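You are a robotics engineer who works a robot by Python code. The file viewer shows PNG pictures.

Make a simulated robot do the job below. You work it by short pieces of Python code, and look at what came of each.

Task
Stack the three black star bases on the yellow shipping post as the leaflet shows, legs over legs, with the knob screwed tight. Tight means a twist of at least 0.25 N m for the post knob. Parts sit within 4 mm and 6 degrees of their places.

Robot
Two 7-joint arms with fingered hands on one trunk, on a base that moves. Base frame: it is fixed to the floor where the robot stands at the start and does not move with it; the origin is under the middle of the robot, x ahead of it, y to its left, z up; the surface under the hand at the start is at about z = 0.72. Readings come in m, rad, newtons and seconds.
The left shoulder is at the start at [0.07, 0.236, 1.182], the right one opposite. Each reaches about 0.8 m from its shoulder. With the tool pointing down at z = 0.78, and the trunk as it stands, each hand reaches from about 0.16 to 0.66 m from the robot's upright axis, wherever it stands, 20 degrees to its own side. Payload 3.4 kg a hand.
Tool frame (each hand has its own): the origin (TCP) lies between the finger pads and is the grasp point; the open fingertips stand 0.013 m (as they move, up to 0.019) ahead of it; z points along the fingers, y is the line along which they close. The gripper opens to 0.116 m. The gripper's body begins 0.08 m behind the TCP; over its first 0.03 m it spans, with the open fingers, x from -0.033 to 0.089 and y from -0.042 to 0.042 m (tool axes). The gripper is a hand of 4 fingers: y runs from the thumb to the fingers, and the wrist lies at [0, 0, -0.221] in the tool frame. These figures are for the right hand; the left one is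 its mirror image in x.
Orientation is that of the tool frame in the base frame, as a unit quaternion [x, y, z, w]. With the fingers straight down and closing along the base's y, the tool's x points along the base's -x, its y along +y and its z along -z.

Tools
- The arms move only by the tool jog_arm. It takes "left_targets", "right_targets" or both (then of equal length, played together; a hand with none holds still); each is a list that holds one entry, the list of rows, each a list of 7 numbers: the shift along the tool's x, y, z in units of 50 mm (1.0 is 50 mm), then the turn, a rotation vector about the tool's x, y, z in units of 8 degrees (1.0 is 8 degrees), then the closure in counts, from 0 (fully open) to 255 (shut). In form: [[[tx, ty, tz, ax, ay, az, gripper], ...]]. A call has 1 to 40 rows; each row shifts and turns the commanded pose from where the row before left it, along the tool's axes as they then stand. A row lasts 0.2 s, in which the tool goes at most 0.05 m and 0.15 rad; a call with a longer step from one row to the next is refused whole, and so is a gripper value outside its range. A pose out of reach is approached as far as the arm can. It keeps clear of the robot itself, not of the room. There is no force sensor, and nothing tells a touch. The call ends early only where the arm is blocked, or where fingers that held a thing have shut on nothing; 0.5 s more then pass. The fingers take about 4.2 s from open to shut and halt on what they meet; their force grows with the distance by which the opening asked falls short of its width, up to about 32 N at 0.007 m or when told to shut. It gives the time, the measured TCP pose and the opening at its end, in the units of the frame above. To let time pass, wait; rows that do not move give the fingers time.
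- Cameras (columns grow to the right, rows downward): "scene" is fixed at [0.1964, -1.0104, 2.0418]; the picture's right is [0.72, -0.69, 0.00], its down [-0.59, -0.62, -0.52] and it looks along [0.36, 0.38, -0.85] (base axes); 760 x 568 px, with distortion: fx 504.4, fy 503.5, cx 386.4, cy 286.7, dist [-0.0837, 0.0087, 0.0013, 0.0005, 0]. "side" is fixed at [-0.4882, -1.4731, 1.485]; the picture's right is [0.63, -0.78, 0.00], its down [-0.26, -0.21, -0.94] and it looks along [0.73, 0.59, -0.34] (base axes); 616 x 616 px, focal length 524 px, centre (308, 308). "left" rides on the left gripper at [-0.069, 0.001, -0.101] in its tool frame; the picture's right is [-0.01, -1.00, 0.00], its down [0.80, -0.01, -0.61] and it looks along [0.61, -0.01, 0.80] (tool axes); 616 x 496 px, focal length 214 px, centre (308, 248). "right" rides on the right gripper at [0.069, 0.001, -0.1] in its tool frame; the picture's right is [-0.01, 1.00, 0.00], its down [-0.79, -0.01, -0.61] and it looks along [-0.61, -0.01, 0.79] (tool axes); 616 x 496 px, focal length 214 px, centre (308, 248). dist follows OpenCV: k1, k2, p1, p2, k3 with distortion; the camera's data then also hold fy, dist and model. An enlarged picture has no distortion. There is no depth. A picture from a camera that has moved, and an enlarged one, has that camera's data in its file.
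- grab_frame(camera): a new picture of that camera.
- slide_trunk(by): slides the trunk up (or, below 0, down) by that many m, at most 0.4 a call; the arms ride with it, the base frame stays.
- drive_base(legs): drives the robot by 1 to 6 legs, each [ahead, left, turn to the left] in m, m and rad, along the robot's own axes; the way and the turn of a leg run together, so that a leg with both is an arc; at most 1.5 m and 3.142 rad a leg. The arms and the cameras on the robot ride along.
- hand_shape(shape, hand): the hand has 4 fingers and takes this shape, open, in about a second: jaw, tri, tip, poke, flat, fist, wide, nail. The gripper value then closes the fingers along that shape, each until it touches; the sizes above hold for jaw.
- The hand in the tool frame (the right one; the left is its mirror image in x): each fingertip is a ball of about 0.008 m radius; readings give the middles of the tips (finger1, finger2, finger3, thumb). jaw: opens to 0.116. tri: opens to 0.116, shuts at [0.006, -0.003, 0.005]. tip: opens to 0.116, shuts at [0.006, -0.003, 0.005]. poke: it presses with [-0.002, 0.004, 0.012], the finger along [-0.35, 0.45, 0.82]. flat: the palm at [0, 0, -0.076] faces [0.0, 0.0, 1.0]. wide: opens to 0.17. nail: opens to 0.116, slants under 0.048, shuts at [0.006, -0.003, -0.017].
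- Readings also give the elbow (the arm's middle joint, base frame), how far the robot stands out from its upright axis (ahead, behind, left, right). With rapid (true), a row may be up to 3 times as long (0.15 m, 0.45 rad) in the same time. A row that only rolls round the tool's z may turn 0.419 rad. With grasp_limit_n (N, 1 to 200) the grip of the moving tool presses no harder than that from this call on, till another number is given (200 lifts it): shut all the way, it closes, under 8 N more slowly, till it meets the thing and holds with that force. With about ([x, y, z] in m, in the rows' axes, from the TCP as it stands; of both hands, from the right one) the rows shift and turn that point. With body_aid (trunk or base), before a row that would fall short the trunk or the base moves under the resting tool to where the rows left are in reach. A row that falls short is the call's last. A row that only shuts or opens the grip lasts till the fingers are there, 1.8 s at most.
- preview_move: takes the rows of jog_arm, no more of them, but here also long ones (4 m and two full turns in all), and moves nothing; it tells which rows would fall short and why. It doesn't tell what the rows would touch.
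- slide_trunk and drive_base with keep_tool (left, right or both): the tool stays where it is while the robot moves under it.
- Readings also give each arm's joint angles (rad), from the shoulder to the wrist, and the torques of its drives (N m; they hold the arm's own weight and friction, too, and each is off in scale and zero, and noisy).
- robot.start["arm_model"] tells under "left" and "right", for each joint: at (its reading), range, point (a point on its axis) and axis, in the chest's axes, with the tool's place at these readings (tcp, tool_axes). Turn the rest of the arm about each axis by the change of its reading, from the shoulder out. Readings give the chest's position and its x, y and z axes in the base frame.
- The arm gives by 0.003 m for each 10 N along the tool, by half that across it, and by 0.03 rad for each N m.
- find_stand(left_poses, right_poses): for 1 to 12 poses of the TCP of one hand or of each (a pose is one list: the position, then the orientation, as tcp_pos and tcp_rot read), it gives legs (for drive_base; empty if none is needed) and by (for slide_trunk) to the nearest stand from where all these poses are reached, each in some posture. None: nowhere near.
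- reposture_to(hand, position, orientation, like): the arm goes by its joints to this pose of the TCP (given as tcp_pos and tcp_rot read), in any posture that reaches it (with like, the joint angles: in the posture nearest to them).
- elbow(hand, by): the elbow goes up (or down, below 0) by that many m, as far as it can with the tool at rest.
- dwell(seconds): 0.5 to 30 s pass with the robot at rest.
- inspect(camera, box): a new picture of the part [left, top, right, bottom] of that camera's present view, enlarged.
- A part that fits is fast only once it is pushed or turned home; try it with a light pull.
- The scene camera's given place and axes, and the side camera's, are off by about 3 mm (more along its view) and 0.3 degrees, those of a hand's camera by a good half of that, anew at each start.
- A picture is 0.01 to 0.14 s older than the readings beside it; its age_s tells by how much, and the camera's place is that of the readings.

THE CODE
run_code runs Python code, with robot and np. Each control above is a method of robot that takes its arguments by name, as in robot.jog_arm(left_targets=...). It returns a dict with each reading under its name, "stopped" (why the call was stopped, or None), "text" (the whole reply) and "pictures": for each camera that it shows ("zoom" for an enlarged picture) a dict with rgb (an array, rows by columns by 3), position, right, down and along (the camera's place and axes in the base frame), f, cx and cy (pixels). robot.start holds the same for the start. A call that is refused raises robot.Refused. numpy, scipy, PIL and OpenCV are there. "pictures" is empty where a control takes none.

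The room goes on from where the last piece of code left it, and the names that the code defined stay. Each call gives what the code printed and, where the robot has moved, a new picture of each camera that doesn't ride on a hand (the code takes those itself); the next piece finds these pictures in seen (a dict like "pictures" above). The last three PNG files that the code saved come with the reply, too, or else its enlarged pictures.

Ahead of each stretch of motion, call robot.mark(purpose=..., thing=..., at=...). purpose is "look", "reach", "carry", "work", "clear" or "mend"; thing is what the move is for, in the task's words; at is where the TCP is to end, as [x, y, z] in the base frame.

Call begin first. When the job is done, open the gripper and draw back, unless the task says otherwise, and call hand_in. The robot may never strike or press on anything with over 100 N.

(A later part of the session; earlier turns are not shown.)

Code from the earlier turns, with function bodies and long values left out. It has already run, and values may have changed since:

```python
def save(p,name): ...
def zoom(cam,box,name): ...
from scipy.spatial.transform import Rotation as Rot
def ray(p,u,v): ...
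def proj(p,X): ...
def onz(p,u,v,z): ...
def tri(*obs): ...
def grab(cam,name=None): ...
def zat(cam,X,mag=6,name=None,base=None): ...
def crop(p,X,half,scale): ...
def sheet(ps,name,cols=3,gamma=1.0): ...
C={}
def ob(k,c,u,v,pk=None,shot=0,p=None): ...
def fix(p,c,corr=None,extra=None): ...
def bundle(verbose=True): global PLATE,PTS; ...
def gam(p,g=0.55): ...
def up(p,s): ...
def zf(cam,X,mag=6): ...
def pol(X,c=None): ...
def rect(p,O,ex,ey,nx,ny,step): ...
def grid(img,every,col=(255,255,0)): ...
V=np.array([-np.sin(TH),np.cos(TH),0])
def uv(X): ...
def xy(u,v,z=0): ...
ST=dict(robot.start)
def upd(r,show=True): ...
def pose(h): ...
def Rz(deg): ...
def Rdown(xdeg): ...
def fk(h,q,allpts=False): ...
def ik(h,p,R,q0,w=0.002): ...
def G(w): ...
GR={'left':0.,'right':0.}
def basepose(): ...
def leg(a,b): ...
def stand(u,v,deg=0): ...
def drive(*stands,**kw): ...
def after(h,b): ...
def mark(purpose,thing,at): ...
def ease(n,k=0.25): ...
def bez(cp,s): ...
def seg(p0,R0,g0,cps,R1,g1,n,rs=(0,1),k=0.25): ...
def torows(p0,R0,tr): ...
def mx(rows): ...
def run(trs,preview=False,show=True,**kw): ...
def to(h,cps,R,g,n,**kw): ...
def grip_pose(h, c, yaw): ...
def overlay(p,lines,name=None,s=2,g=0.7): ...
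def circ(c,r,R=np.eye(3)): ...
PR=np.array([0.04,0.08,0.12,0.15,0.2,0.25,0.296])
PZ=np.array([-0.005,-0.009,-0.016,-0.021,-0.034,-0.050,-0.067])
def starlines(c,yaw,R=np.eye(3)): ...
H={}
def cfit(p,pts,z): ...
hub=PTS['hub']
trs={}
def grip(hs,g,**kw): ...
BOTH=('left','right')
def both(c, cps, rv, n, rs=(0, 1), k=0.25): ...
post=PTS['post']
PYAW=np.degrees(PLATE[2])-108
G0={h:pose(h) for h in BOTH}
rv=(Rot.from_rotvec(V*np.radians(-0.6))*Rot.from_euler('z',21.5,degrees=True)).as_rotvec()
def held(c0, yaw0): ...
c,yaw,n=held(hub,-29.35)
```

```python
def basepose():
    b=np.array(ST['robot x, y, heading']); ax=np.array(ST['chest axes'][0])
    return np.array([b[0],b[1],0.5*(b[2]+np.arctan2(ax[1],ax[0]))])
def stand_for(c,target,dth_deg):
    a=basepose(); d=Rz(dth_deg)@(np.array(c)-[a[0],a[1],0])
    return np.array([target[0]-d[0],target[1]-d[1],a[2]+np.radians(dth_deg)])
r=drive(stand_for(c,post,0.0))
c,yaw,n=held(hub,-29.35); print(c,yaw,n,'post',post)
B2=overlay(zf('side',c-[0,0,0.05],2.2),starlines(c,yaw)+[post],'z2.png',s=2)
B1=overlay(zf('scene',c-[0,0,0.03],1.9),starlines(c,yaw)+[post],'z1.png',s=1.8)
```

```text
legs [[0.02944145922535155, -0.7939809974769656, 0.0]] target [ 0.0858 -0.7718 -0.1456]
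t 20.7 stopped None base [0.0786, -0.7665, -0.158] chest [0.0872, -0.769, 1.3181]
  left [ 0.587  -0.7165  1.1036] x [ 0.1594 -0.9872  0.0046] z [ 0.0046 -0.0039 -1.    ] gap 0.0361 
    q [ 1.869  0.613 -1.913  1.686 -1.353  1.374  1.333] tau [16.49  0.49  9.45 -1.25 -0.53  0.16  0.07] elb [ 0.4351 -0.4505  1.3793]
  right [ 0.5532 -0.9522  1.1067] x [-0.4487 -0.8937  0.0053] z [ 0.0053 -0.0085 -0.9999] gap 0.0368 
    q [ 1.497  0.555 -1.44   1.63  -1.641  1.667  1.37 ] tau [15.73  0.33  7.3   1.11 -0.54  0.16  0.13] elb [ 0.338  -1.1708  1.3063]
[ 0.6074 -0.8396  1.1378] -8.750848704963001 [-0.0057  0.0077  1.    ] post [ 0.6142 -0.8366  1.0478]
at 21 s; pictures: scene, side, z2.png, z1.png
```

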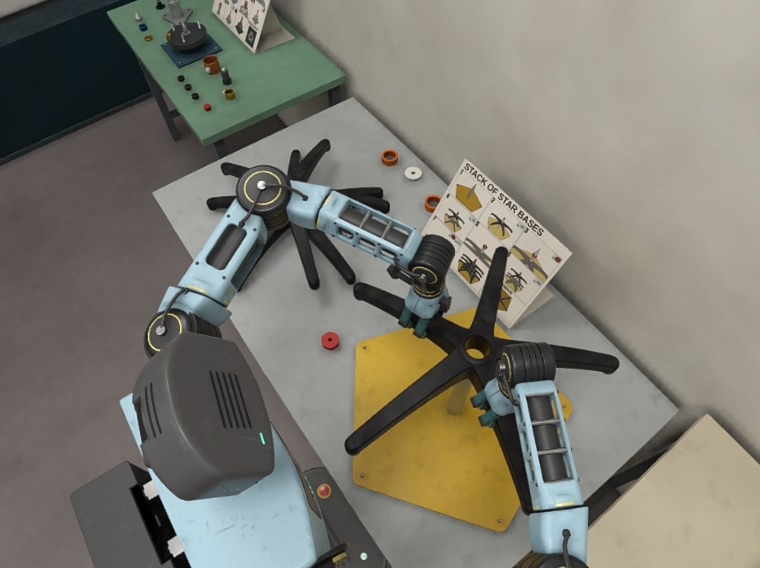

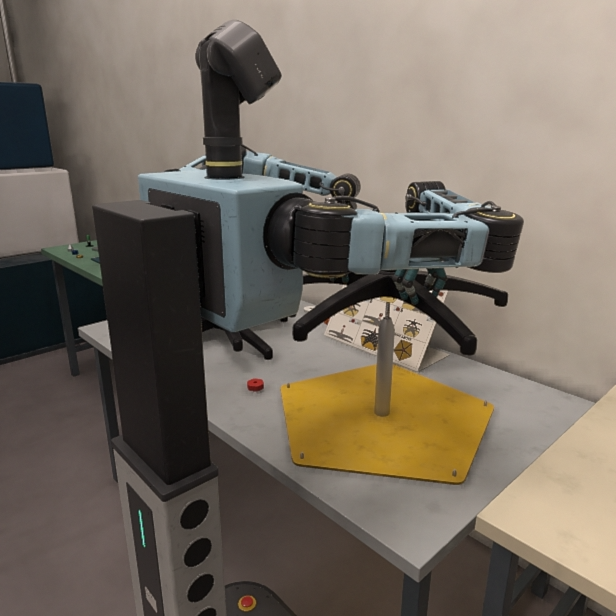

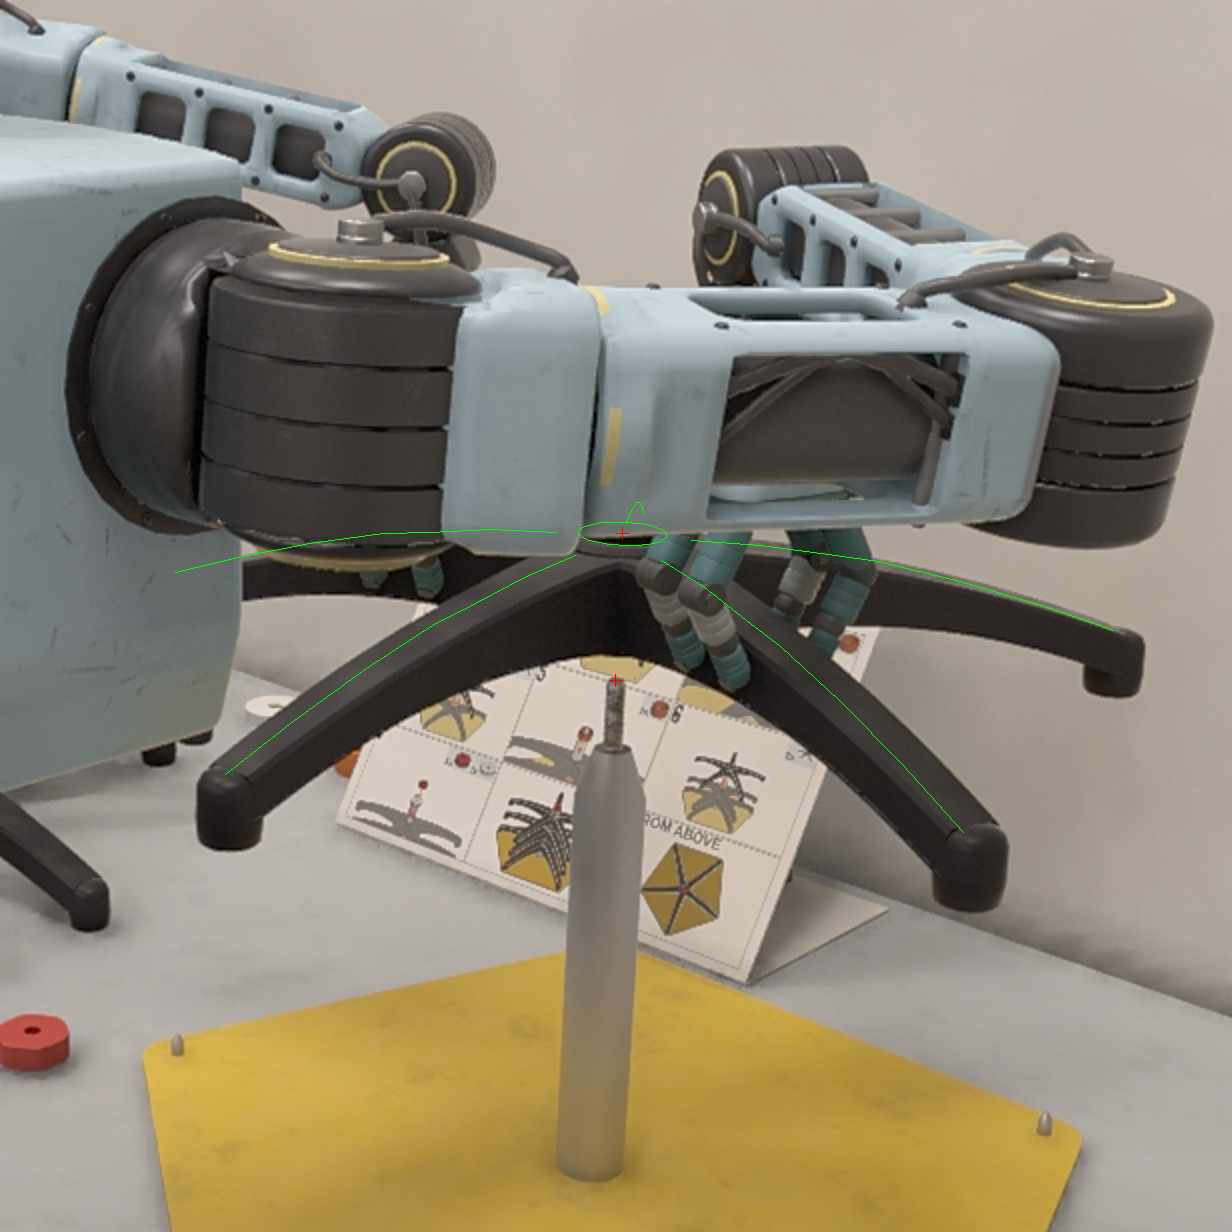

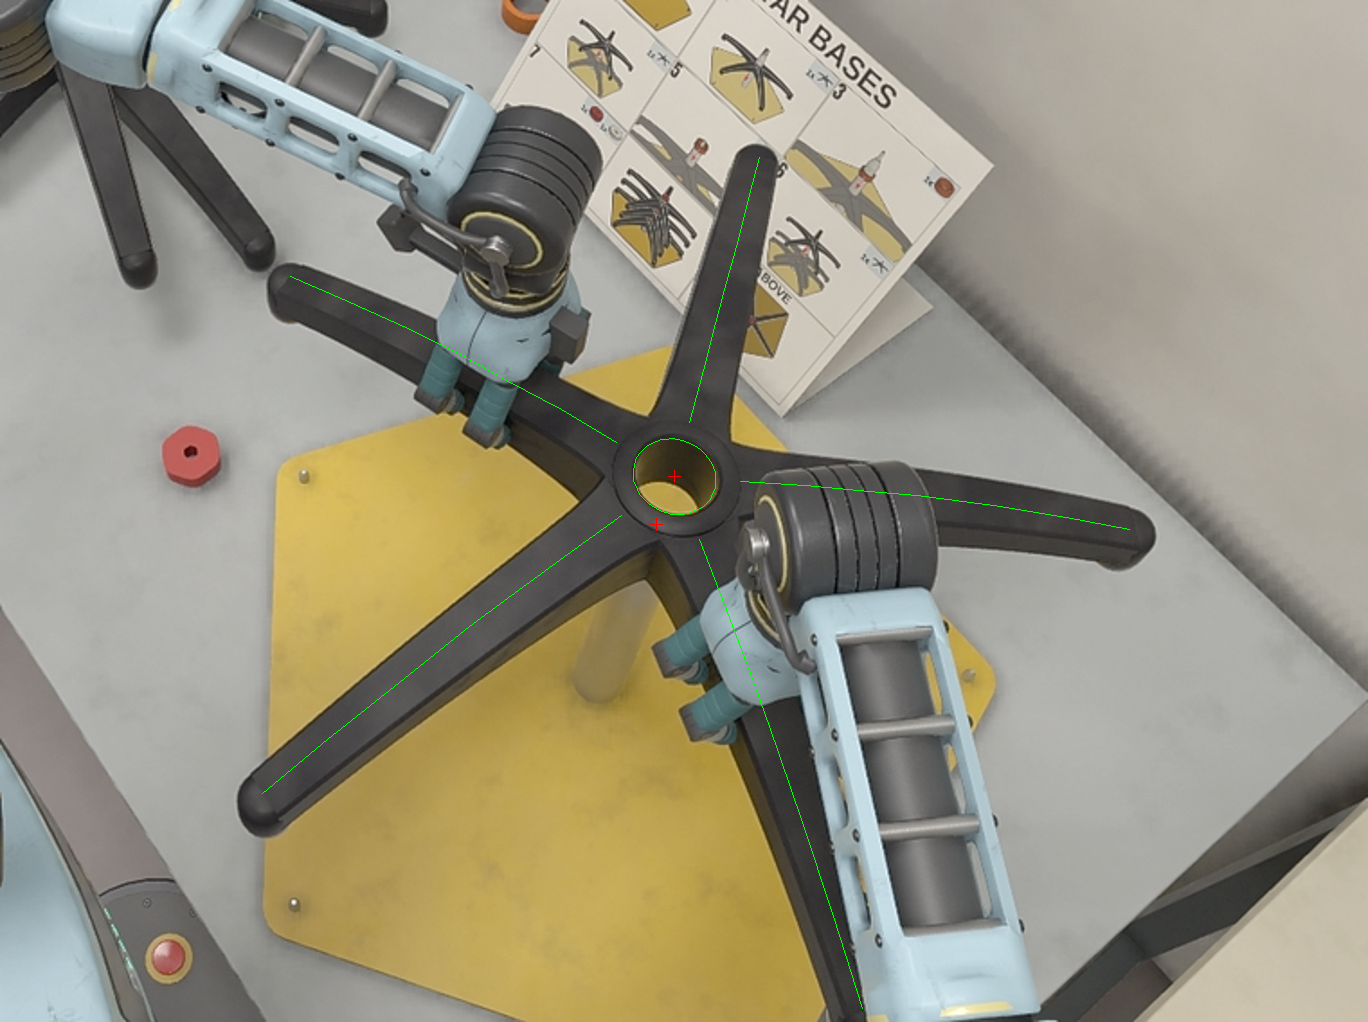

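```python
c=c+[0.0003,-0.001,-0.001]
t=np.array([post[0]+0.0008,post[1],0])
r=run(both(c,[t+[0,0,c[2]-0.01],t+[0,0,c[2]-0.02],t+[0,0,c[2]-0.03],t+[0,0,1.045]],[0,0,np.radians(PYAW-yaw)],8,rs=(0,0.6)))
c,yaw,n=held(hub,-29.35); print(c,yaw,n,'post',post)
B1=overlay(zf('scene',c,6),starlines(c,yaw)+[post,circ([post[0],post[1],c[2]],0.027)],'z1.png',s=1.8)
```

```text
left 8 rows max (0.0142, 0.006)
right 8 rows max (0.0142, 0.006)
t 22.9 stopped None base [0.0786, -0.7665, -0.158] chest [0.0865, -0.7693, 1.3191]
  left [ 0.5922 -0.712   1.0121] x [ 0.1803 -0.9836  0.0044] z [ 0.0018 -0.0041 -1.    ] gap 0.0361 
    q [ 1.7    0.576 -1.99   1.625 -1.482  1.215  1.353] tau [16.46 -0.6  10.28 -0.02 -0.22 -0.57  0.11] elb [ 0.4451 -0.4596  1.3392]
  right [ 0.5619 -0.949   1.0147] x [-0.4292 -0.9032  0.006 ] z [ 0.0026 -0.0078 -1.    ] gap 0.0368 
    q [ 1.356  0.511 -1.531  1.538 -1.766  1.499  1.312] tau [15.58 -1.26  7.51  2.71  0.   -0.41 -0.03] elb [ 0.3388 -1.1615  1.2657]
[ 0.6145 -0.8349  1.046 ] -7.522546658801311 [-0.003   0.0074  1.    ] post [ 0.6142 -0.8366  1.0478]
at 23 s; pictures: scene, side, z1.png
```

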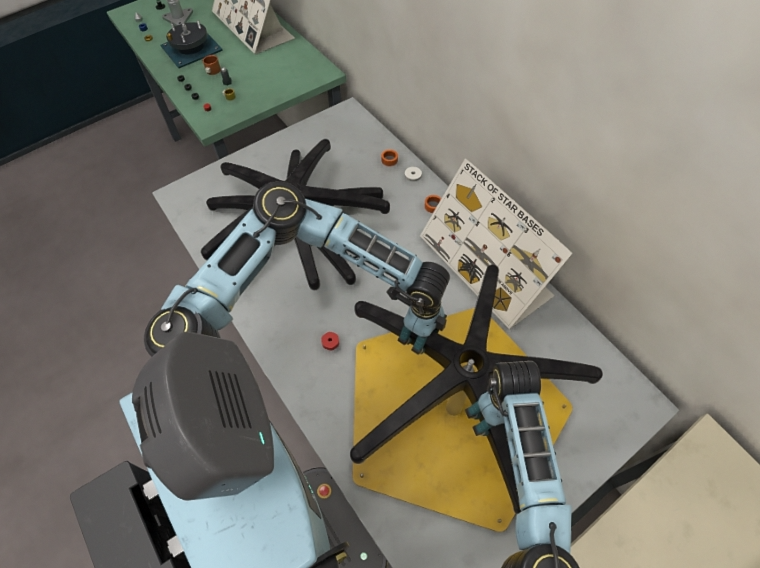

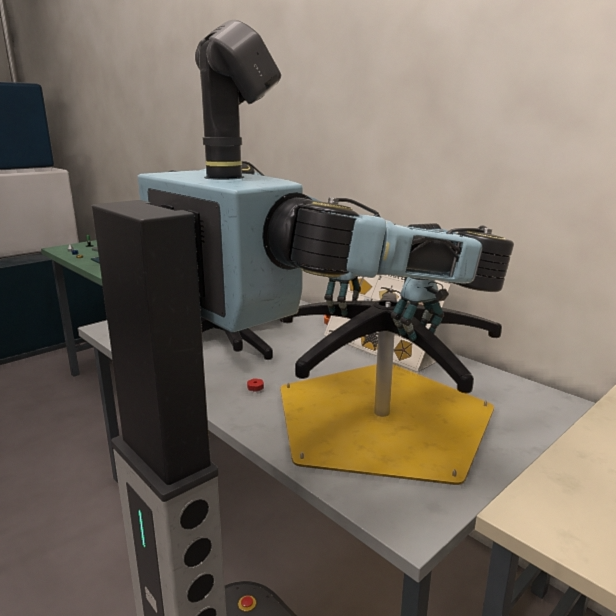

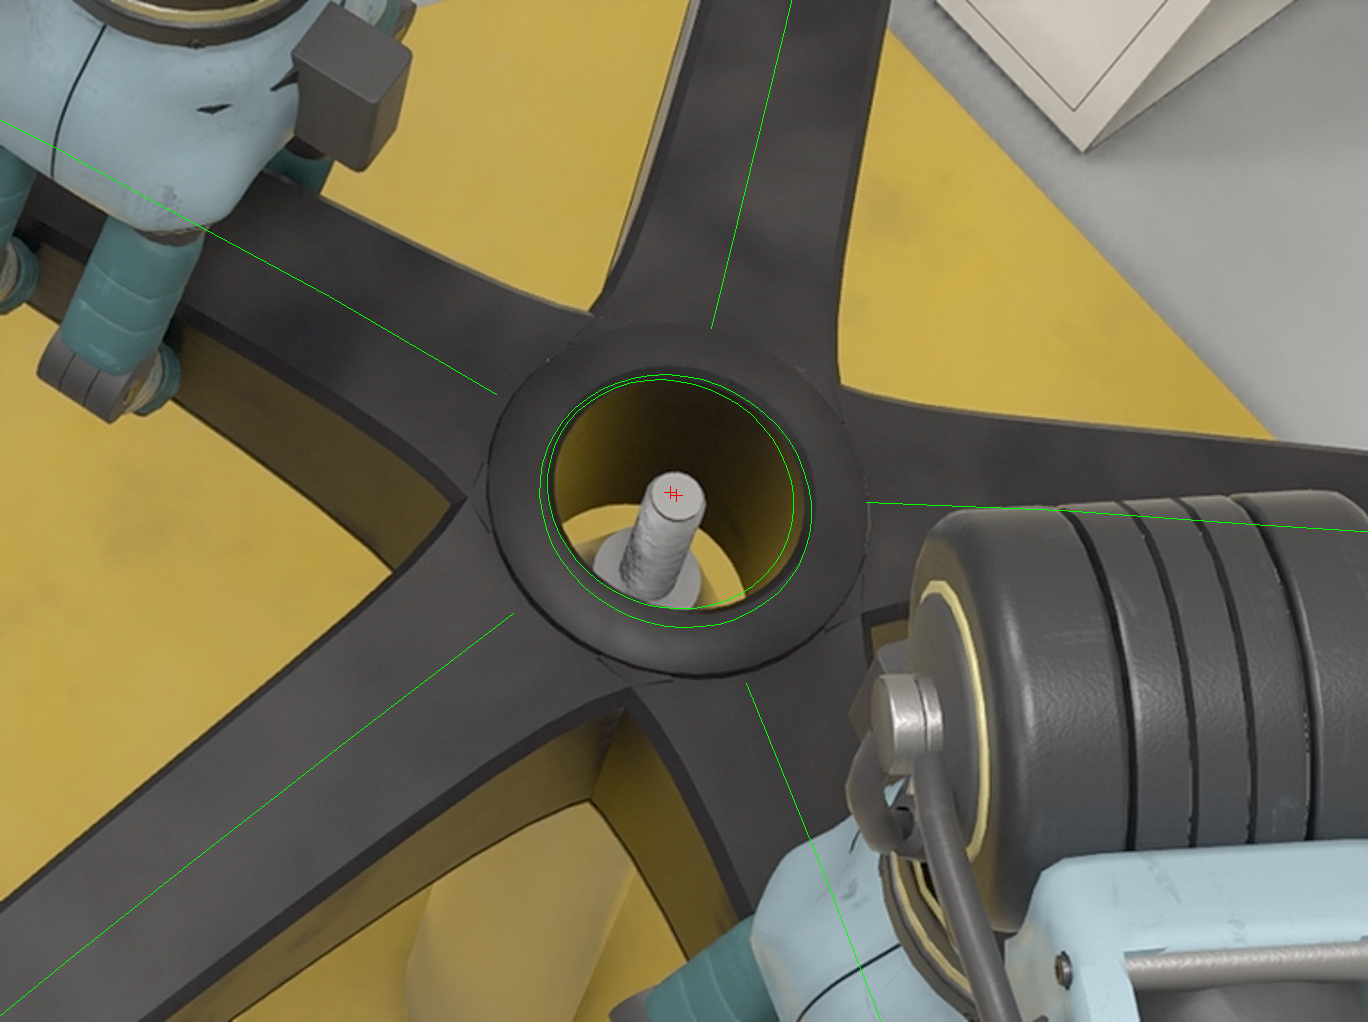

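```python
r=upd(robot.slide_trunk(by=-0.19))
c,yaw,n=held(hub,-29.35); print(c,yaw,n,'post',post)
def footviews(zf_,name='f'):
    F={}
    for cam in('scene','side'):
        ps=[]
        for i in range(5):
            X=PTS['pin%d'%i].copy(); X[2]=zf_
            p=crop(zf(cam,X+[0,0,0.005]),X+[0,0,0.005],100,2); F[i,cam]=p
            ps.append(overlay(p,[circ(X,0.0155),circ(X+[0,0,0.026],0.0155),PTS['pin%d'%i]],None,s=1,g=0.6))
        X=np.array([post[0],post[1],zf_+0.101]); p=crop(zf(cam,X),X,133,1.5); F[5,cam]=p
        ps.append(overlay(p,[circ(X,0.027)],None,s=1,g=0.6))
        sheet(ps,name+'_'+cam+'.png')
    return F
F=footviews(c[2]-0.101)
```

```text
t 25.7 stopped None base [0.0786, -0.7665, -0.158] chest [0.0862, -0.7687, 1.1301]
  left [ 0.5928 -0.7122  0.823 ] x [ 0.1803 -0.9836  0.0044] z [ 0.0018 -0.0041 -1.    ] gap 0.0361 
    q [ 1.7    0.571 -1.995  1.616 -1.478  1.211  1.347] tau [16.31 -0.96  9.81 -0.87 -0.42 -0.48  0.09] elb [ 0.446  -0.4604  1.1499]
  right [ 0.5614 -0.949   0.8251] x [-0.4317 -0.902   0.0032] z [ 0.0032 -0.0051 -1.    ] gap 0.0364 
    q [ 1.353  0.51  -1.527  1.532 -1.772  1.501  1.312] tau [15.29 -1.68  7.04  2.19 -0.14 -0.27 -0.09] elb [ 0.3393 -1.1597  1.0774]
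[ 0.6146 -0.8351  0.8566] -7.6013497394697005 [-0.0033  0.006   1.    ] post [ 0.6142 -0.8366  1.0478]
at 26 s; pictures: scene, side, f_scene.png, f_side.png
```

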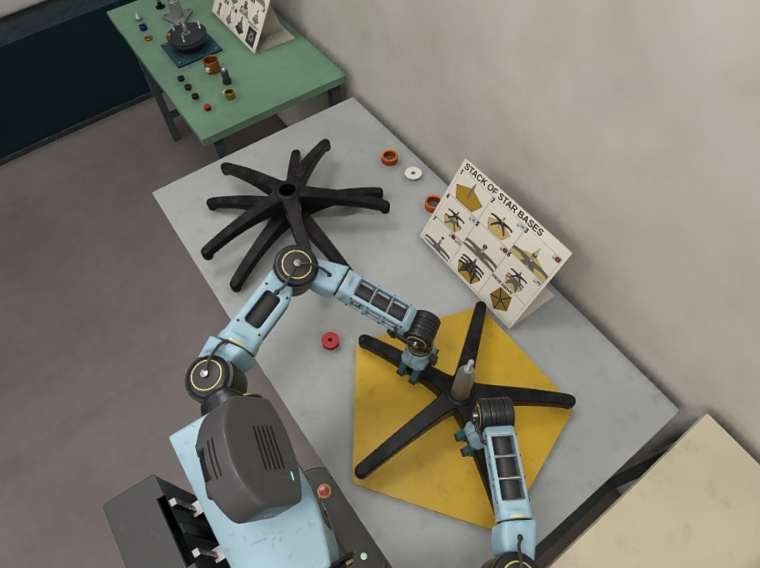

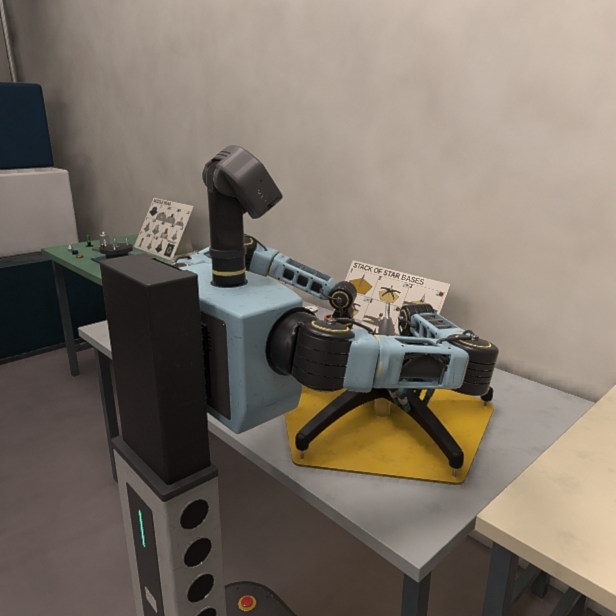

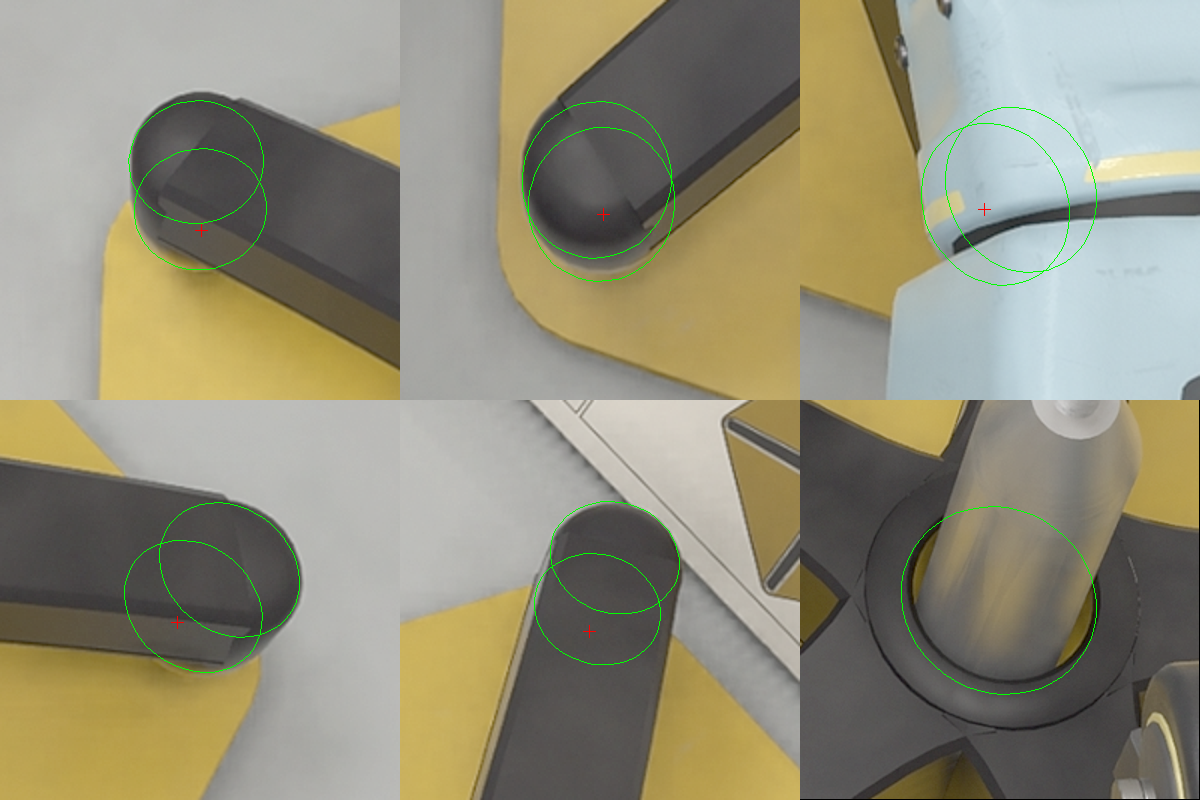

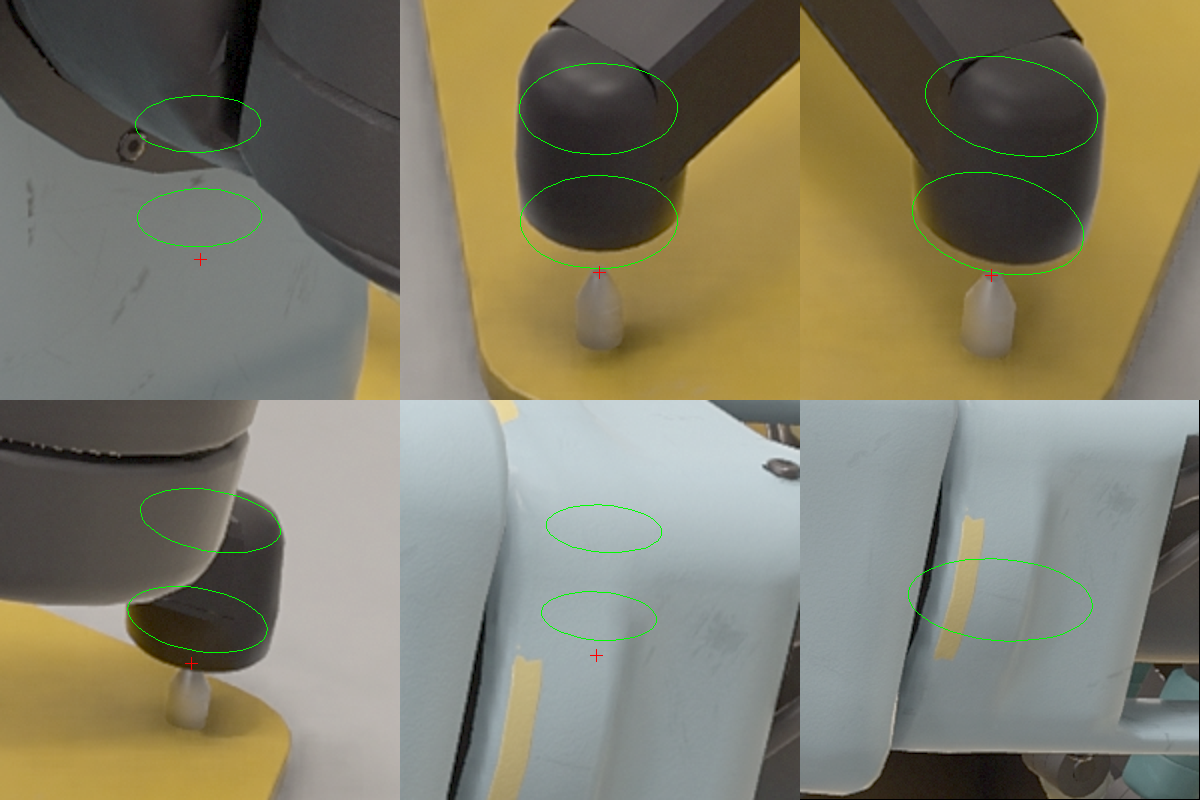

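```python
f=c-[0,0,0.101]
r=run(both(f,[f+[0,0,-0.027]],V*np.radians(-0.85),7,rs=(0,0.35)))
c,yaw,n=held(hub,-29.35); print(c,yaw,n,'post',post)
F=footviews(0.728)
```

```text
left 7 rows max (0.0049, 0.007)
right 7 rows max (0.0049, 0.007)
t 27.6 stopped None base [0.0786, -0.7665, -0.158] chest [0.0834, -0.7692, 1.1311]
  left [ 0.5917 -0.7124  0.8009] x [ 0.1815 -0.9834  0.0062] z [ 0.0215 -0.0023 -0.9998] gap 0.0364 
    q [ 1.658  0.56  -2.016  1.609 -1.532  1.157  1.374] tau [10.76 -0.34  5.1   0.47  0.03 -0.05  0.02] elb [ 0.4504 -0.4603  1.1387]
  right [ 0.56   -0.9482  0.8011] x [-0.4277 -0.9039  0.0016] z [ 0.0219 -0.0122 -0.9997] gap 0.0362 
    q [ 1.311  0.506 -1.553  1.524 -1.822  1.443  1.312] tau [11.12 -0.89  3.9   2.85  0.38  0.2  -0.12] elb [ 0.336  -1.159   1.0655]
[ 0.6127 -0.8346  0.8343] -7.430251822850337 [-0.0225  0.0087  0.9997] post [ 0.6142 -0.8366  1.0478]
at 28 s; pictures: scene, side, f_scene.png, f_side.png
```

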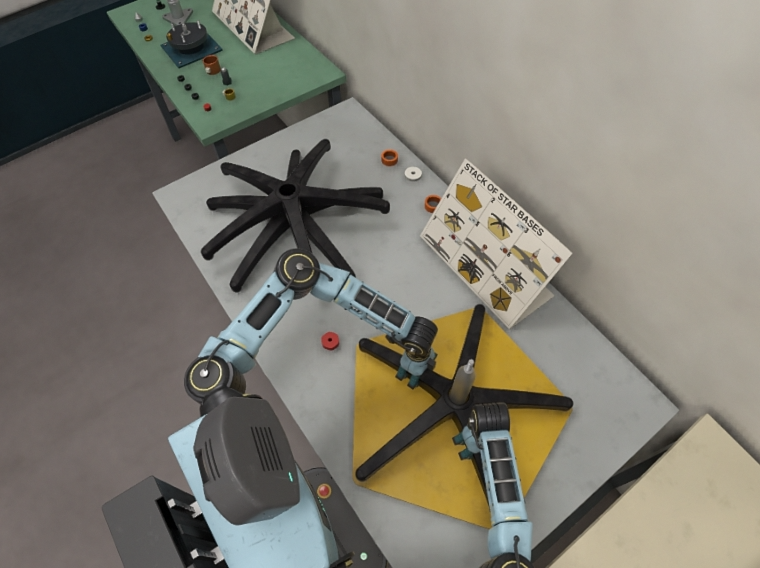

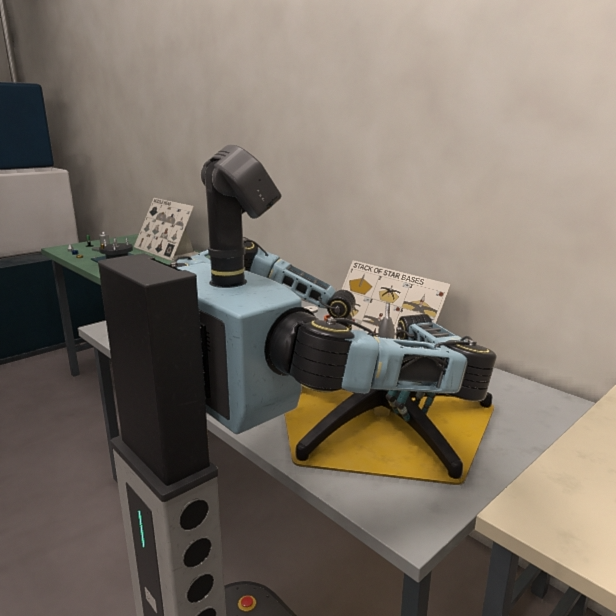

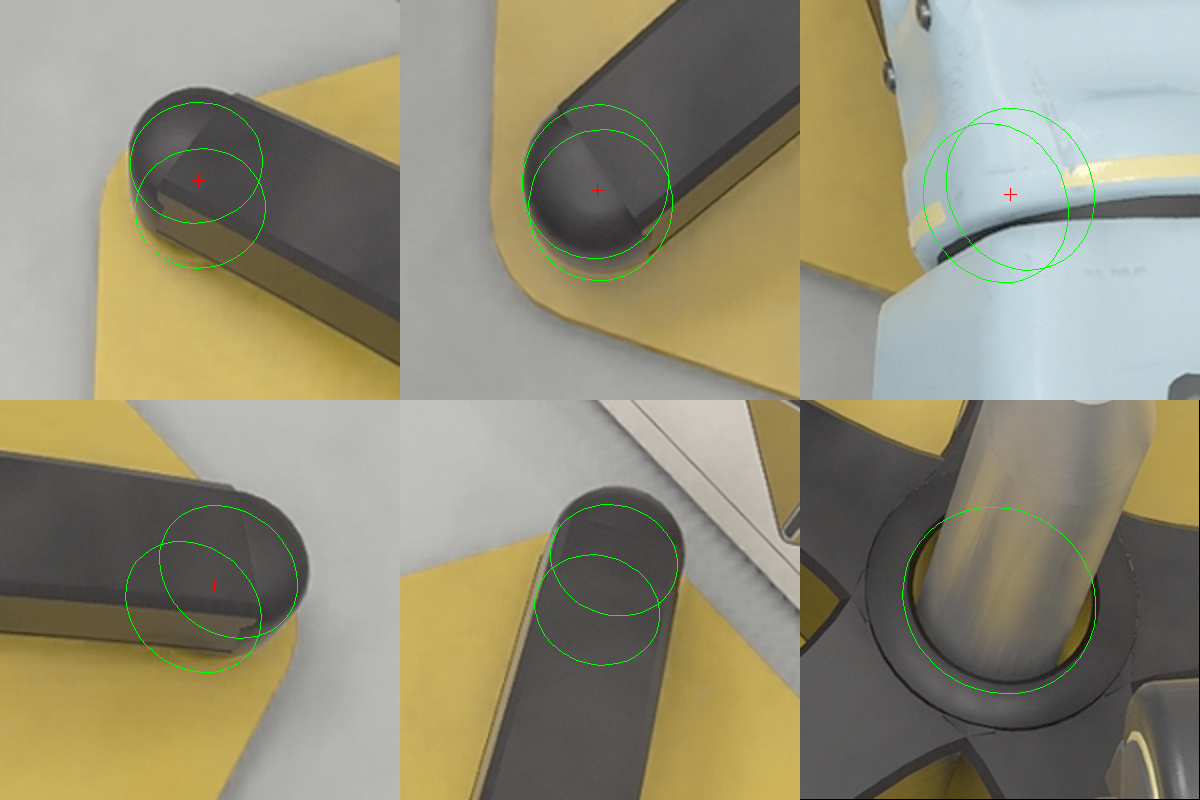

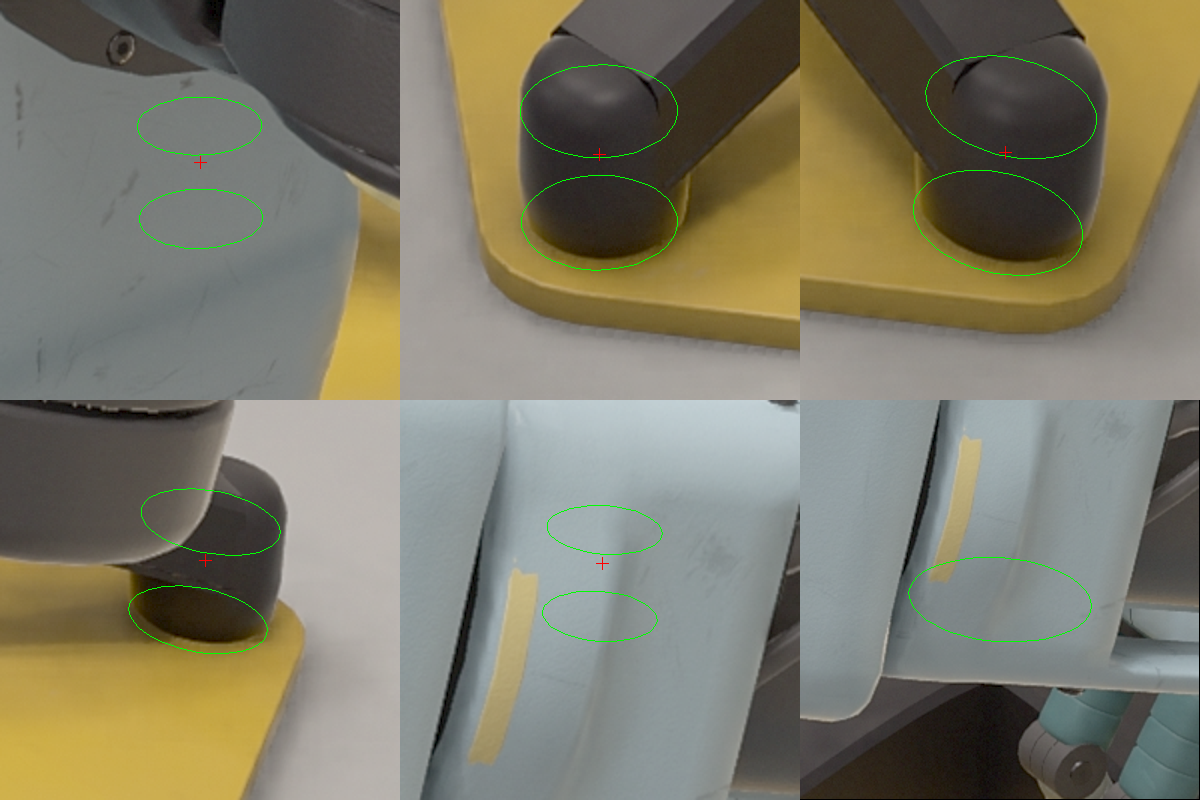

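```python
R1=fix(C['ring1','scene'],'scene'); R2=fix(C['ring2','scene'],'scene'); R2r=fix(C['ring2','right'],'right')
for z in(0.748,0.750,0.752):
    print(z,cfit(R1,[(200,124),(200,266),(102,197),(298,195)],z)[:2],cfit(R2,[(200,119),(98,200),(190,278),(270,139),(130,257)],z)[:2],cfit(R2r,[(177,270),(255,214),(597,420),(500,476),(300,420)],z)[:2])
print('bottom',cfit(R1,[(200,323),(105,262),(295,260),(140,305),(262,304)],0.7218)[:2])
Wc=fix(C['washer','scene'],'scene')
print('washer',cfit(Wc,[(197,119),(197,267),(97,194),(297,194)],0.7345)[:2],cfit(Wc,[(197,178),(197,211),(175,195),(220,195)],0.7335)[:2], cfit(Wc,[(197,295),(100,228),(294,228)],0.7218)[:2])
print('ring bore',cfit(R1,[(200,144),(128,197),(272,197),(200,250)],0.748)[:2])
Ps=fix(C['post','side'],'side')
d=(post-Ps['position'])@Ps['along']; print('post dia',197*d/Ps['f'],'stud',55*d/Ps['f'])
for w in [(212,229),(204,362)]:
    o,dd=ray(Ps,*w); s=((post-o)[:2]@dd[:2])/(dd[:2]@dd[:2]); print(o+s*dd)
a=up(gam(zf('scene',[0.78,-0.08,0.8],2.6),0.6),1.6); save(a,'z1.png')
```

```text
0.748 (array([ 1.1254, -0.0557,  0.748 ]), 0.02998154353744464) (array([ 1.0819, -0.3137,  0.748 ]), 0.029901860436481707) (array([ 1.0768, -0.3125,  0.748 ]), 0.029857765453311605)
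0.75 (array([ 1.124 , -0.0572,  0.75  ]), 0.029935180869851065) (array([ 1.0806, -0.3148,  0.75  ]), 0.02985562098872603) (array([ 1.0736, -0.3117,  0.75  ]), 0.02967066400076888)
0.752 (array([ 1.1225, -0.0586,  0.752 ]), 0.029888818202241287) (array([ 1.0792, -0.3158,  0.752 ]), 0.02980938154099754) (array([ 1.0703, -0.3109,  0.752 ]), 0.029483562548253246)
bottom (array([ 1.1271, -0.0541,  0.7218]), 0.029460759308525604)
washer (array([ 1.1348, -0.1658,  0.7345]), 0.03003788690526506) (array([ 1.135 , -0.1658,  0.7335]), 0.006732973003760664) (array([ 1.1352, -0.1662,  0.7218]), 0.029351143308968295)
ring bore (array([ 1.1247, -0.0564,  0.748 ]), 0.02219381403204055)
post dia 0.04178084598929025 stud 0.011664703194979512
[ 0.6144 -0.8369  1.0068]
[ 0.6144 -0.8368  0.976 ]
at 28 s; pictures: z1.png
```

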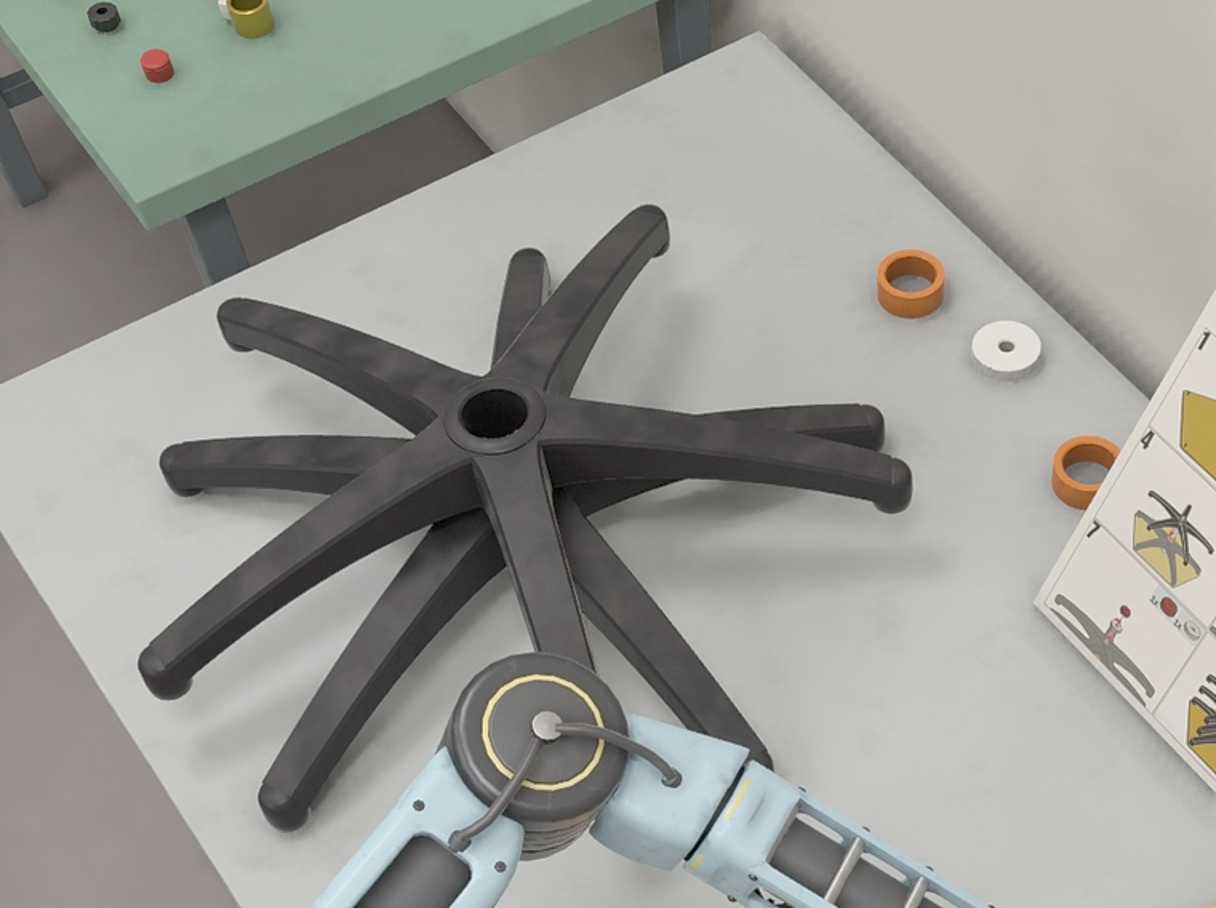

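```python
from scipy.spatial import cKDTree
TZ=0.7218
RING=[np.array([1.126,-0.055,TZ]),np.array([1.082,-0.3133,TZ])]
def Rtilt(h,yaw,t):
    y=np.radians(yaw); t=np.radians(t)
    z=np.array([np.sin(t)*np.cos(y),np.sin(t)*np.sin(y),-np.cos(t)]); cam=np.array([np.cos(t)*np.cos(y),np.cos(t)*np.sin(y),np.sin(t)])
    x=-cam if h=='left' else cam
    return np.stack([x,np.cross(z,x),z],1)
PINCH=np.array([0.019,0,0.005])  # lower finger pair of the left hand
def starcloud(c,yaw):
    r=np.linspace(0,0.313,60); z=np.interp(r,np.r_[0,PR],np.r_[0,PZ]); w=np.interp(r,[0,0.05,0.12,0.3],[0.035,0.025,0.02,0.015])
    L=np.concatenate([np.stack([r,s*w,z-dz],1) for s in(-1,0,1) for dz in(0,0.03)])
    return np.concatenate([np.array(c)+L@Rz(yaw+180+72*k).T for k in range(5)])
def patch(a,b,c,n=40):
    s=np.linspace(0,1,n); return (a+s[:,None,None]*(b-a)+s[None,:,None]*(c-a)).reshape(-1,3)
OB={'leaflet':patch(xy(1.005,-0.231,TZ),xy(1.005,-0.655,TZ),xy(1.155,-0.231,0.983)),
    'post':np.concatenate([circ([post[0],post[1],z],0.021 if z<0.99 else 0.008)[::4] for z in np.linspace(0.73,1.048,40)]),
    'table':patch(xy(0.36,0.47,TZ),xy(0.36,-1.13,TZ),xy(1.21,0.47,TZ),200),
    'wall':patch(xy(1.24,0.47,TZ),xy(1.24,-1.13,TZ),xy(1.24,0.47,1.5),80),
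    'star1':starcloud([post[0],post[1],0.831],PYAW),'star2':starcloud([0.699,-0.048,0.886],-7.5),'star3':starcloud([0.699,-0.046,0.823],15)}
def chestT(b,z): return np.array([b[0]+0.003*np.cos(b[2]),b[1]+0.003*np.sin(b[2]),z]),Rz(np.degrees(b[2]))
def spheres(h,q,b,z,gap=0.08):
    t,Rc=chestT(b,z); P_,R_,pts,axs=fk(h,q,True); S={}
    ln=lambda a,b_,r,n=8:[(a+(b_-a)*s,r) for s in np.linspace(0,1,n)]
    S['upper']=ln(pts[1],pts[3],0.065); S['fore']=ln(pts[3],pts[5]+(pts[3]-pts[5])*0.15,0.05)
    S['wrist']=ln(pts[5]-axs[5]*0.025,pts[5]+axs[5]*0.025,0.042,3)+ln(pts[5],P_-R_[:,2]*0.11,0.04)
    sx=-1 if h=='left' else 1
    S['cam']=[(P_+R_@[sx*0.069,0,-0.1],0.022),(P_+R_@[0,-0.055,-0.11],0.02)]
    S['fing']=[(P_+R_@[x,y*(gap/2+dy),zz],r) for x in(-0.019,0.019) for y in(-1,1) for dy,zz,r in((0.008,0.005,0.009),(0.025,-0.04,0.012))]
    return {k:(np.array([t+Rc@p for p,r in v]),np.array([r for p,r in v])) for k,v in S.items()}
def clear(h,q,b,z,lim=0.06,gap=0.08):
    out=[]
    for k,(Pp,rr) in spheres(h,q,b,z,gap).items():
        for o,T in TREES.items():
            d=(T.query(Pp)[0]-rr).min()
            if d<lim: out.append((k,o,round(float(d),3)))
    return out
TREES={k:cKDTree(v) for k,v in OB.items()}
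def ikw(h,p,R,b,z,q0):
    t,Rc=chestT(b,z); return ik(h,Rc.T@(p-t),Rc.T@R,np.array(q0,float))
TILT=64
for (su,sv,sh),yaw in [((0.32,-0.15,-20),10),((0.32,-0.19,-20),10),((0.32,-0.15,-20),5)]:
    b=stand(su,sv,sh); R=Rtilt('left',yaw-8,TILT); p=RING[0]+[0,0,0.015]-R@PINCH
    for q0 in([1.4,0.5,-2.0,0.7,-1.3,0.3,0],[1.0,0.5,-1.5,0.7,-1.5,0.3,0],[0.9,0.5,-0.5,0.7,-1.0,0.3,0]):
        q,e=ikw('left',p,R,b,1.13,q0); t,Rc=chestT(b,1.13)
        print(su,sv,sh,yaw,np.round(q,2),round(e,4),uv(t+Rc@fk('left',q,True)[2][3]),clear('left',q,b,1.13))
```

```text
0.32 -0.15 -20 10 [ 1.42  0.61 -2.54  0.86 -2.83  0.54  0.77] 0.0225 [0.7302 0.1041 1.0721] [('fore', 'star2', 0.047), ('wrist', 'table', 0.048), ('wrist', 'star3', 0.04), ('cam', 'star3', 0.055), ('fing', 'table', 0.006)]
0.32 -0.15 -20 10 [ 1.42  0.61 -2.54  0.86 -2.83  0.54  0.77] 0.0225 [0.7302 0.1041 1.0721] [('fore', 'star2', 0.047), ('wrist', 'table', 0.048), ('wrist', 'star3', 0.04), ('cam', 'star3', 0.055), ('fing', 'table', 0.006)]
0.32 -0.15 -20 10 [ 1.02  0.35 -2.33  0.06 -2.83  0.19  0.72] 0.0383 [0.6946 0.0453 0.9752] [('upper', 'star2', 0.024), ('fore', 'star2', 0.004), ('fore', 'star3', 0.03), ('wrist', 'table', 0.022), ('wrist', 'star3', 0.036), ('cam', 'table', 0.042), ('cam', 'star3', 0.059), ('fing', 'table', -0.004), ('fing', 'wall', 0.051)]
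0.32 -0.19 -20 10 [ 1.4   0.65 -2.54  0.8  -2.83  0.45  0.76] 0.0309 [0.7265 0.0766 1.069 ] [('fore', 'star2', 0.055), ('wrist', 'table', 0.05), ('wrist', 'star3', 0.043), ('cam', 'star3', 0.059), ('fing', 'table', 0.006)]
0.32 -0.19 -20 10 [ 1.02  0.42 -2.54  0.06 -2.83  0.13  0.92] 0.0359 [0.694  0.0275 0.9756] [('upper', 'star2', 0.026), ('fore', 'star2', 0.004), ('fore', 'star3', 0.032), ('wrist', 'table', 0.026), ('wrist', 'star3', 0.042), ('cam', 'table', 0.046), ('cam', 'star3', 0.06), ('fing', 'table', -0.006), ('fing', 'wall', 0.052)]
0.32 -0.19 -20 10 [ 0.95  0.43 -0.9   0.06 -1.25 -0.11 -2.27] 0.0354 [0.707  0.0208 0.9958] [('upper', 'star2', 0.045), ('fore', 'star2', 0.016), ('fore', 'star3', 0.033), ('wrist', 'table', 0.023), ('wrist', 'star2', 0.058), ('wrist', 'star3', 0.042), ('cam', 'table', 0.043), ('cam', 'star3', 0.059), ('fing', 'table', -0.005), ('fing', 'wall', 0.054)]
0.32 -0.15 -20 5 [ 0.87 -0.11  1.37  0.93 -2.83  0.4  -2.97] 0.0094 [ 0.6672 -0.0283  0.9572] [('upper', 'star2', 0.016), ('fore', 'star2', -0.02), ('fore', 'star3', 0.024), ('wrist', 'table', 0.036), ('wrist', 'star2', 0.037), ('wrist', 'star3', 0.033), ('cam', 'table', 0.056), ('cam', 'star3', 0.046), ('fing', 'table', 0.002)]
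0.32 -0.15 -20 5 [ 0.87 -0.11  1.37  0.93 -2.83  0.4  -2.97] 0.0094 [ 0.6672 -0.0283  0.9572] [('upper', 'star2', 0.016), ('fore', 'star2', -0.02), ('fore', 'star3', 0.024), ('wrist', 'table', 0.036), ('wrist', 'star2', 0.037), ('wrist', 'star3', 0.033), ('cam', 'table', 0.056), ('cam', 'star3', 0.046), ('fing', 'table', 0.002)]
0.32 -0.15 -20 5 [ 0.87 -0.11  1.37  0.93 -2.83  0.4  -2.97] 0.0094 [ 0.6672 -0.0283  0.9572] [('upper', 'star2', 0.016), ('fore', 'star2', -0.02), ('fore', 'star3', 0.024), ('wrist', 'table', 0.036), ('wrist', 'star2', 0.037), ('wrist', 'star3', 0.033), ('cam', 'table', 0.056), ('cam', 'star3', 0.046), ('fing', 'table', 0.002)]
at 28 s; pictures: none, as the robot has not moved
```

```python
for (su,sv,sh),yaw,z in [((0.32,-0.2,-20),-35,1.13),((0.31,-0.22,-28),-35,1.13),((0.31,-0.27,-28),-35,1.13),((0.31,-0.22,-28),-40,1.13),((0.31,-0.22,-28),-40,1.09),((0.31,-0.22,-28),-35,1.09)]:
    b=stand(su,sv,sh); R=Rtilt('left',yaw-8,TILT); p=RING[1]+[0,0,0.015]-R@PINCH
    for q0 in([1.3,0.5,-2.0,0.6,0.3,0.5,-0.5],[1.1,0.5,-1.5,0.6,0.2,0.5,-0.5]):
        q,e=ikw('left',p,R,b,z,q0); t,Rc=chestT(b,z)
        print(su,sv,sh,yaw,z,np.round(q,2),round(e,4),uv(t+Rc@fk('left',q,True)[2][3]),clear('left',q,b,z,0.05))
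```

```text
0.32 -0.2 -20 -35 1.13 [ 1.34  0.44 -2.54  0.69 -1.42 -0.39 -1.04] 0.0001 [0.7301 0.0115 1.0501] [('fore', 'star2', 0.006), ('wrist', 'table', 0.043), ('wrist', 'star2', -0.009), ('wrist', 'star3', 0.037), ('cam', 'star2', 0.035), ('fing', 'leaflet', 0.022), ('fing', 'table', 0.006)]
0.32 -0.2 -20 -35 1.13 [ 1.34  0.45 -2.53  0.69 -1.42 -0.39 -1.04] 0.0001 [0.7301 0.0117 1.0499] [('fore', 'star2', 0.006), ('wrist', 'table', 0.043), ('wrist', 'star2', -0.009), ('wrist', 'star3', 0.037), ('cam', 'star2', 0.035), ('fing', 'leaflet', 0.022), ('fing', 'table', 0.006)]
0.31 -0.22 -28 -35 1.13 [ 1.39  0.72 -2.54  0.88 -1.36 -0.45 -1.17] 0.0001 [0.7469 0.0055 1.0692] [('fore', 'star2', 0.009), ('wrist', 'table', 0.043), ('wrist', 'star2', -0.01), ('wrist', 'star3', 0.04), ('cam', 'star2', 0.035), ('fing', 'leaflet', 0.022), ('fing', 'table', 0.006)]
0.31 -0.22 -28 -35 1.13 [ 1.34  0.77 -2.38  0.88 -1.46 -0.4  -1.19] 0.0001 [0.7432 0.0157 1.0628] [('fore', 'star2', 0.009), ('wrist', 'table', 0.043), ('wrist', 'star2', -0.01), ('wrist', 'star3', 0.041), ('cam', 'star2', 0.035), ('fing', 'leaflet', 0.022), ('fing', 'table', 0.006)]
0.31 -0.27 -28 -35 1.13 [ 1.38  0.81 -2.54  0.85 -1.54 -0.51 -1.02] 0.0001 [ 0.7411 -0.0209  1.0684] [('fore', 'star2', 0.007), ('wrist', 'table', 0.043), ('wrist', 'star2', -0.009), ('wrist', 'star3', 0.037), ('cam', 'star2', 0.035), ('fing', 'leaflet', 0.022), ('fing', 'table', 0.006)]
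0.31 -0.27 -28 -35 1.13 [ 1.37  0.81 -2.53  0.85 -1.54 -0.5  -1.02] 0.0001 [ 0.741  -0.0207  1.0683] [('fore', 'star2', 0.007), ('wrist', 'table', 0.043), ('wrist', 'star2', -0.009), ('wrist', 'star3', 0.037), ('cam', 'star2', 0.035), ('fing', 'leaflet', 0.022), ('fing', 'table', 0.006)]
0.31 -0.22 -28 -40 1.13 [ 1.35  0.71 -2.54  0.77 -1.63 -0.51 -0.92] 0.0001 [0.7452 0.0029 1.0605] [('fore', 'star2', 0.019), ('wrist', 'table', 0.043), ('wrist', 'star2', 0.009), ('wrist', 'star3', 0.029), ('cam', 'star2', 0.031), ('fing', 'leaflet', 0.026), ('fing', 'table', 0.006)]
0.31 -0.22 -28 -40 1.13 [ 1.35  0.71 -2.54  0.77 -1.63 -0.51 -0.92] 0.0001 [0.7452 0.0029 1.0605] [('fore', 'star2', 0.019), ('wrist', 'table', 0.043), ('wrist', 'star2', 0.009), ('wrist', 'star3', 0.029), ('cam', 'star2', 0.031), ('fing', 'leaflet', 0.026), ('fing', 'table', 0.006)]
0.31 -0.22 -28 -40 1.09 [ 1.52  0.81 -2.54  0.97 -1.65 -0.43 -1.  ] 0.0001 [0.747  0.0265 1.0567] [('fore', 'star2', 0.02), ('wrist', 'table', 0.043), ('wrist', 'star2', 0.008), ('wrist', 'star3', 0.031), ('cam', 'star2', 0.031), ('fing', 'leaflet', 0.026), ('fing', 'table', 0.006)]
0.31 -0.22 -28 -40 1.09 [ 1.52  0.81 -2.54  0.97 -1.65 -0.43 -1.  ] 0.0001 [0.747  0.0265 1.0567] [('fore', 'star2', 0.02), ('wrist', 'table', 0.043), ('wrist', 'star2', 0.008), ('wrist', 'star3', 0.031), ('cam', 'star2', 0.031), ('fing', 'leaflet', 0.026), ('fing', 'table', 0.006)]
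0.31 -0.22 -28 -35 1.09 [ 1.55  0.82 -2.54  1.05 -1.33 -0.38 -1.28] 0.0001 [0.7472 0.0283 1.0626] [('fore', 'star2', 0.01), ('wrist', 'table', 0.043), ('wrist', 'star2', -0.009), ('wrist', 'star3', 0.043), ('cam', 'star2', 0.035), ('fing', 'leaflet', 0.022), ('fing', 'table', 0.006)]
0.31 -0.22 -28 -35 1.09 [ 1.39  0.92 -2.18  1.05 -1.51 -0.25 -1.35] 0.0001 [0.7368 0.0508 1.0416] [('fore', 'star2', 0.008), ('wrist', 'table', 0.043), ('wrist', 'star2', -0.009), ('wrist', 'star3', 0.044), ('cam', 'star2', 0.035), ('fing', 'leaflet', 0.022), ('fing', 'table', 0.006)]
at 28 s; pictures: none, as the robot has not moved
```

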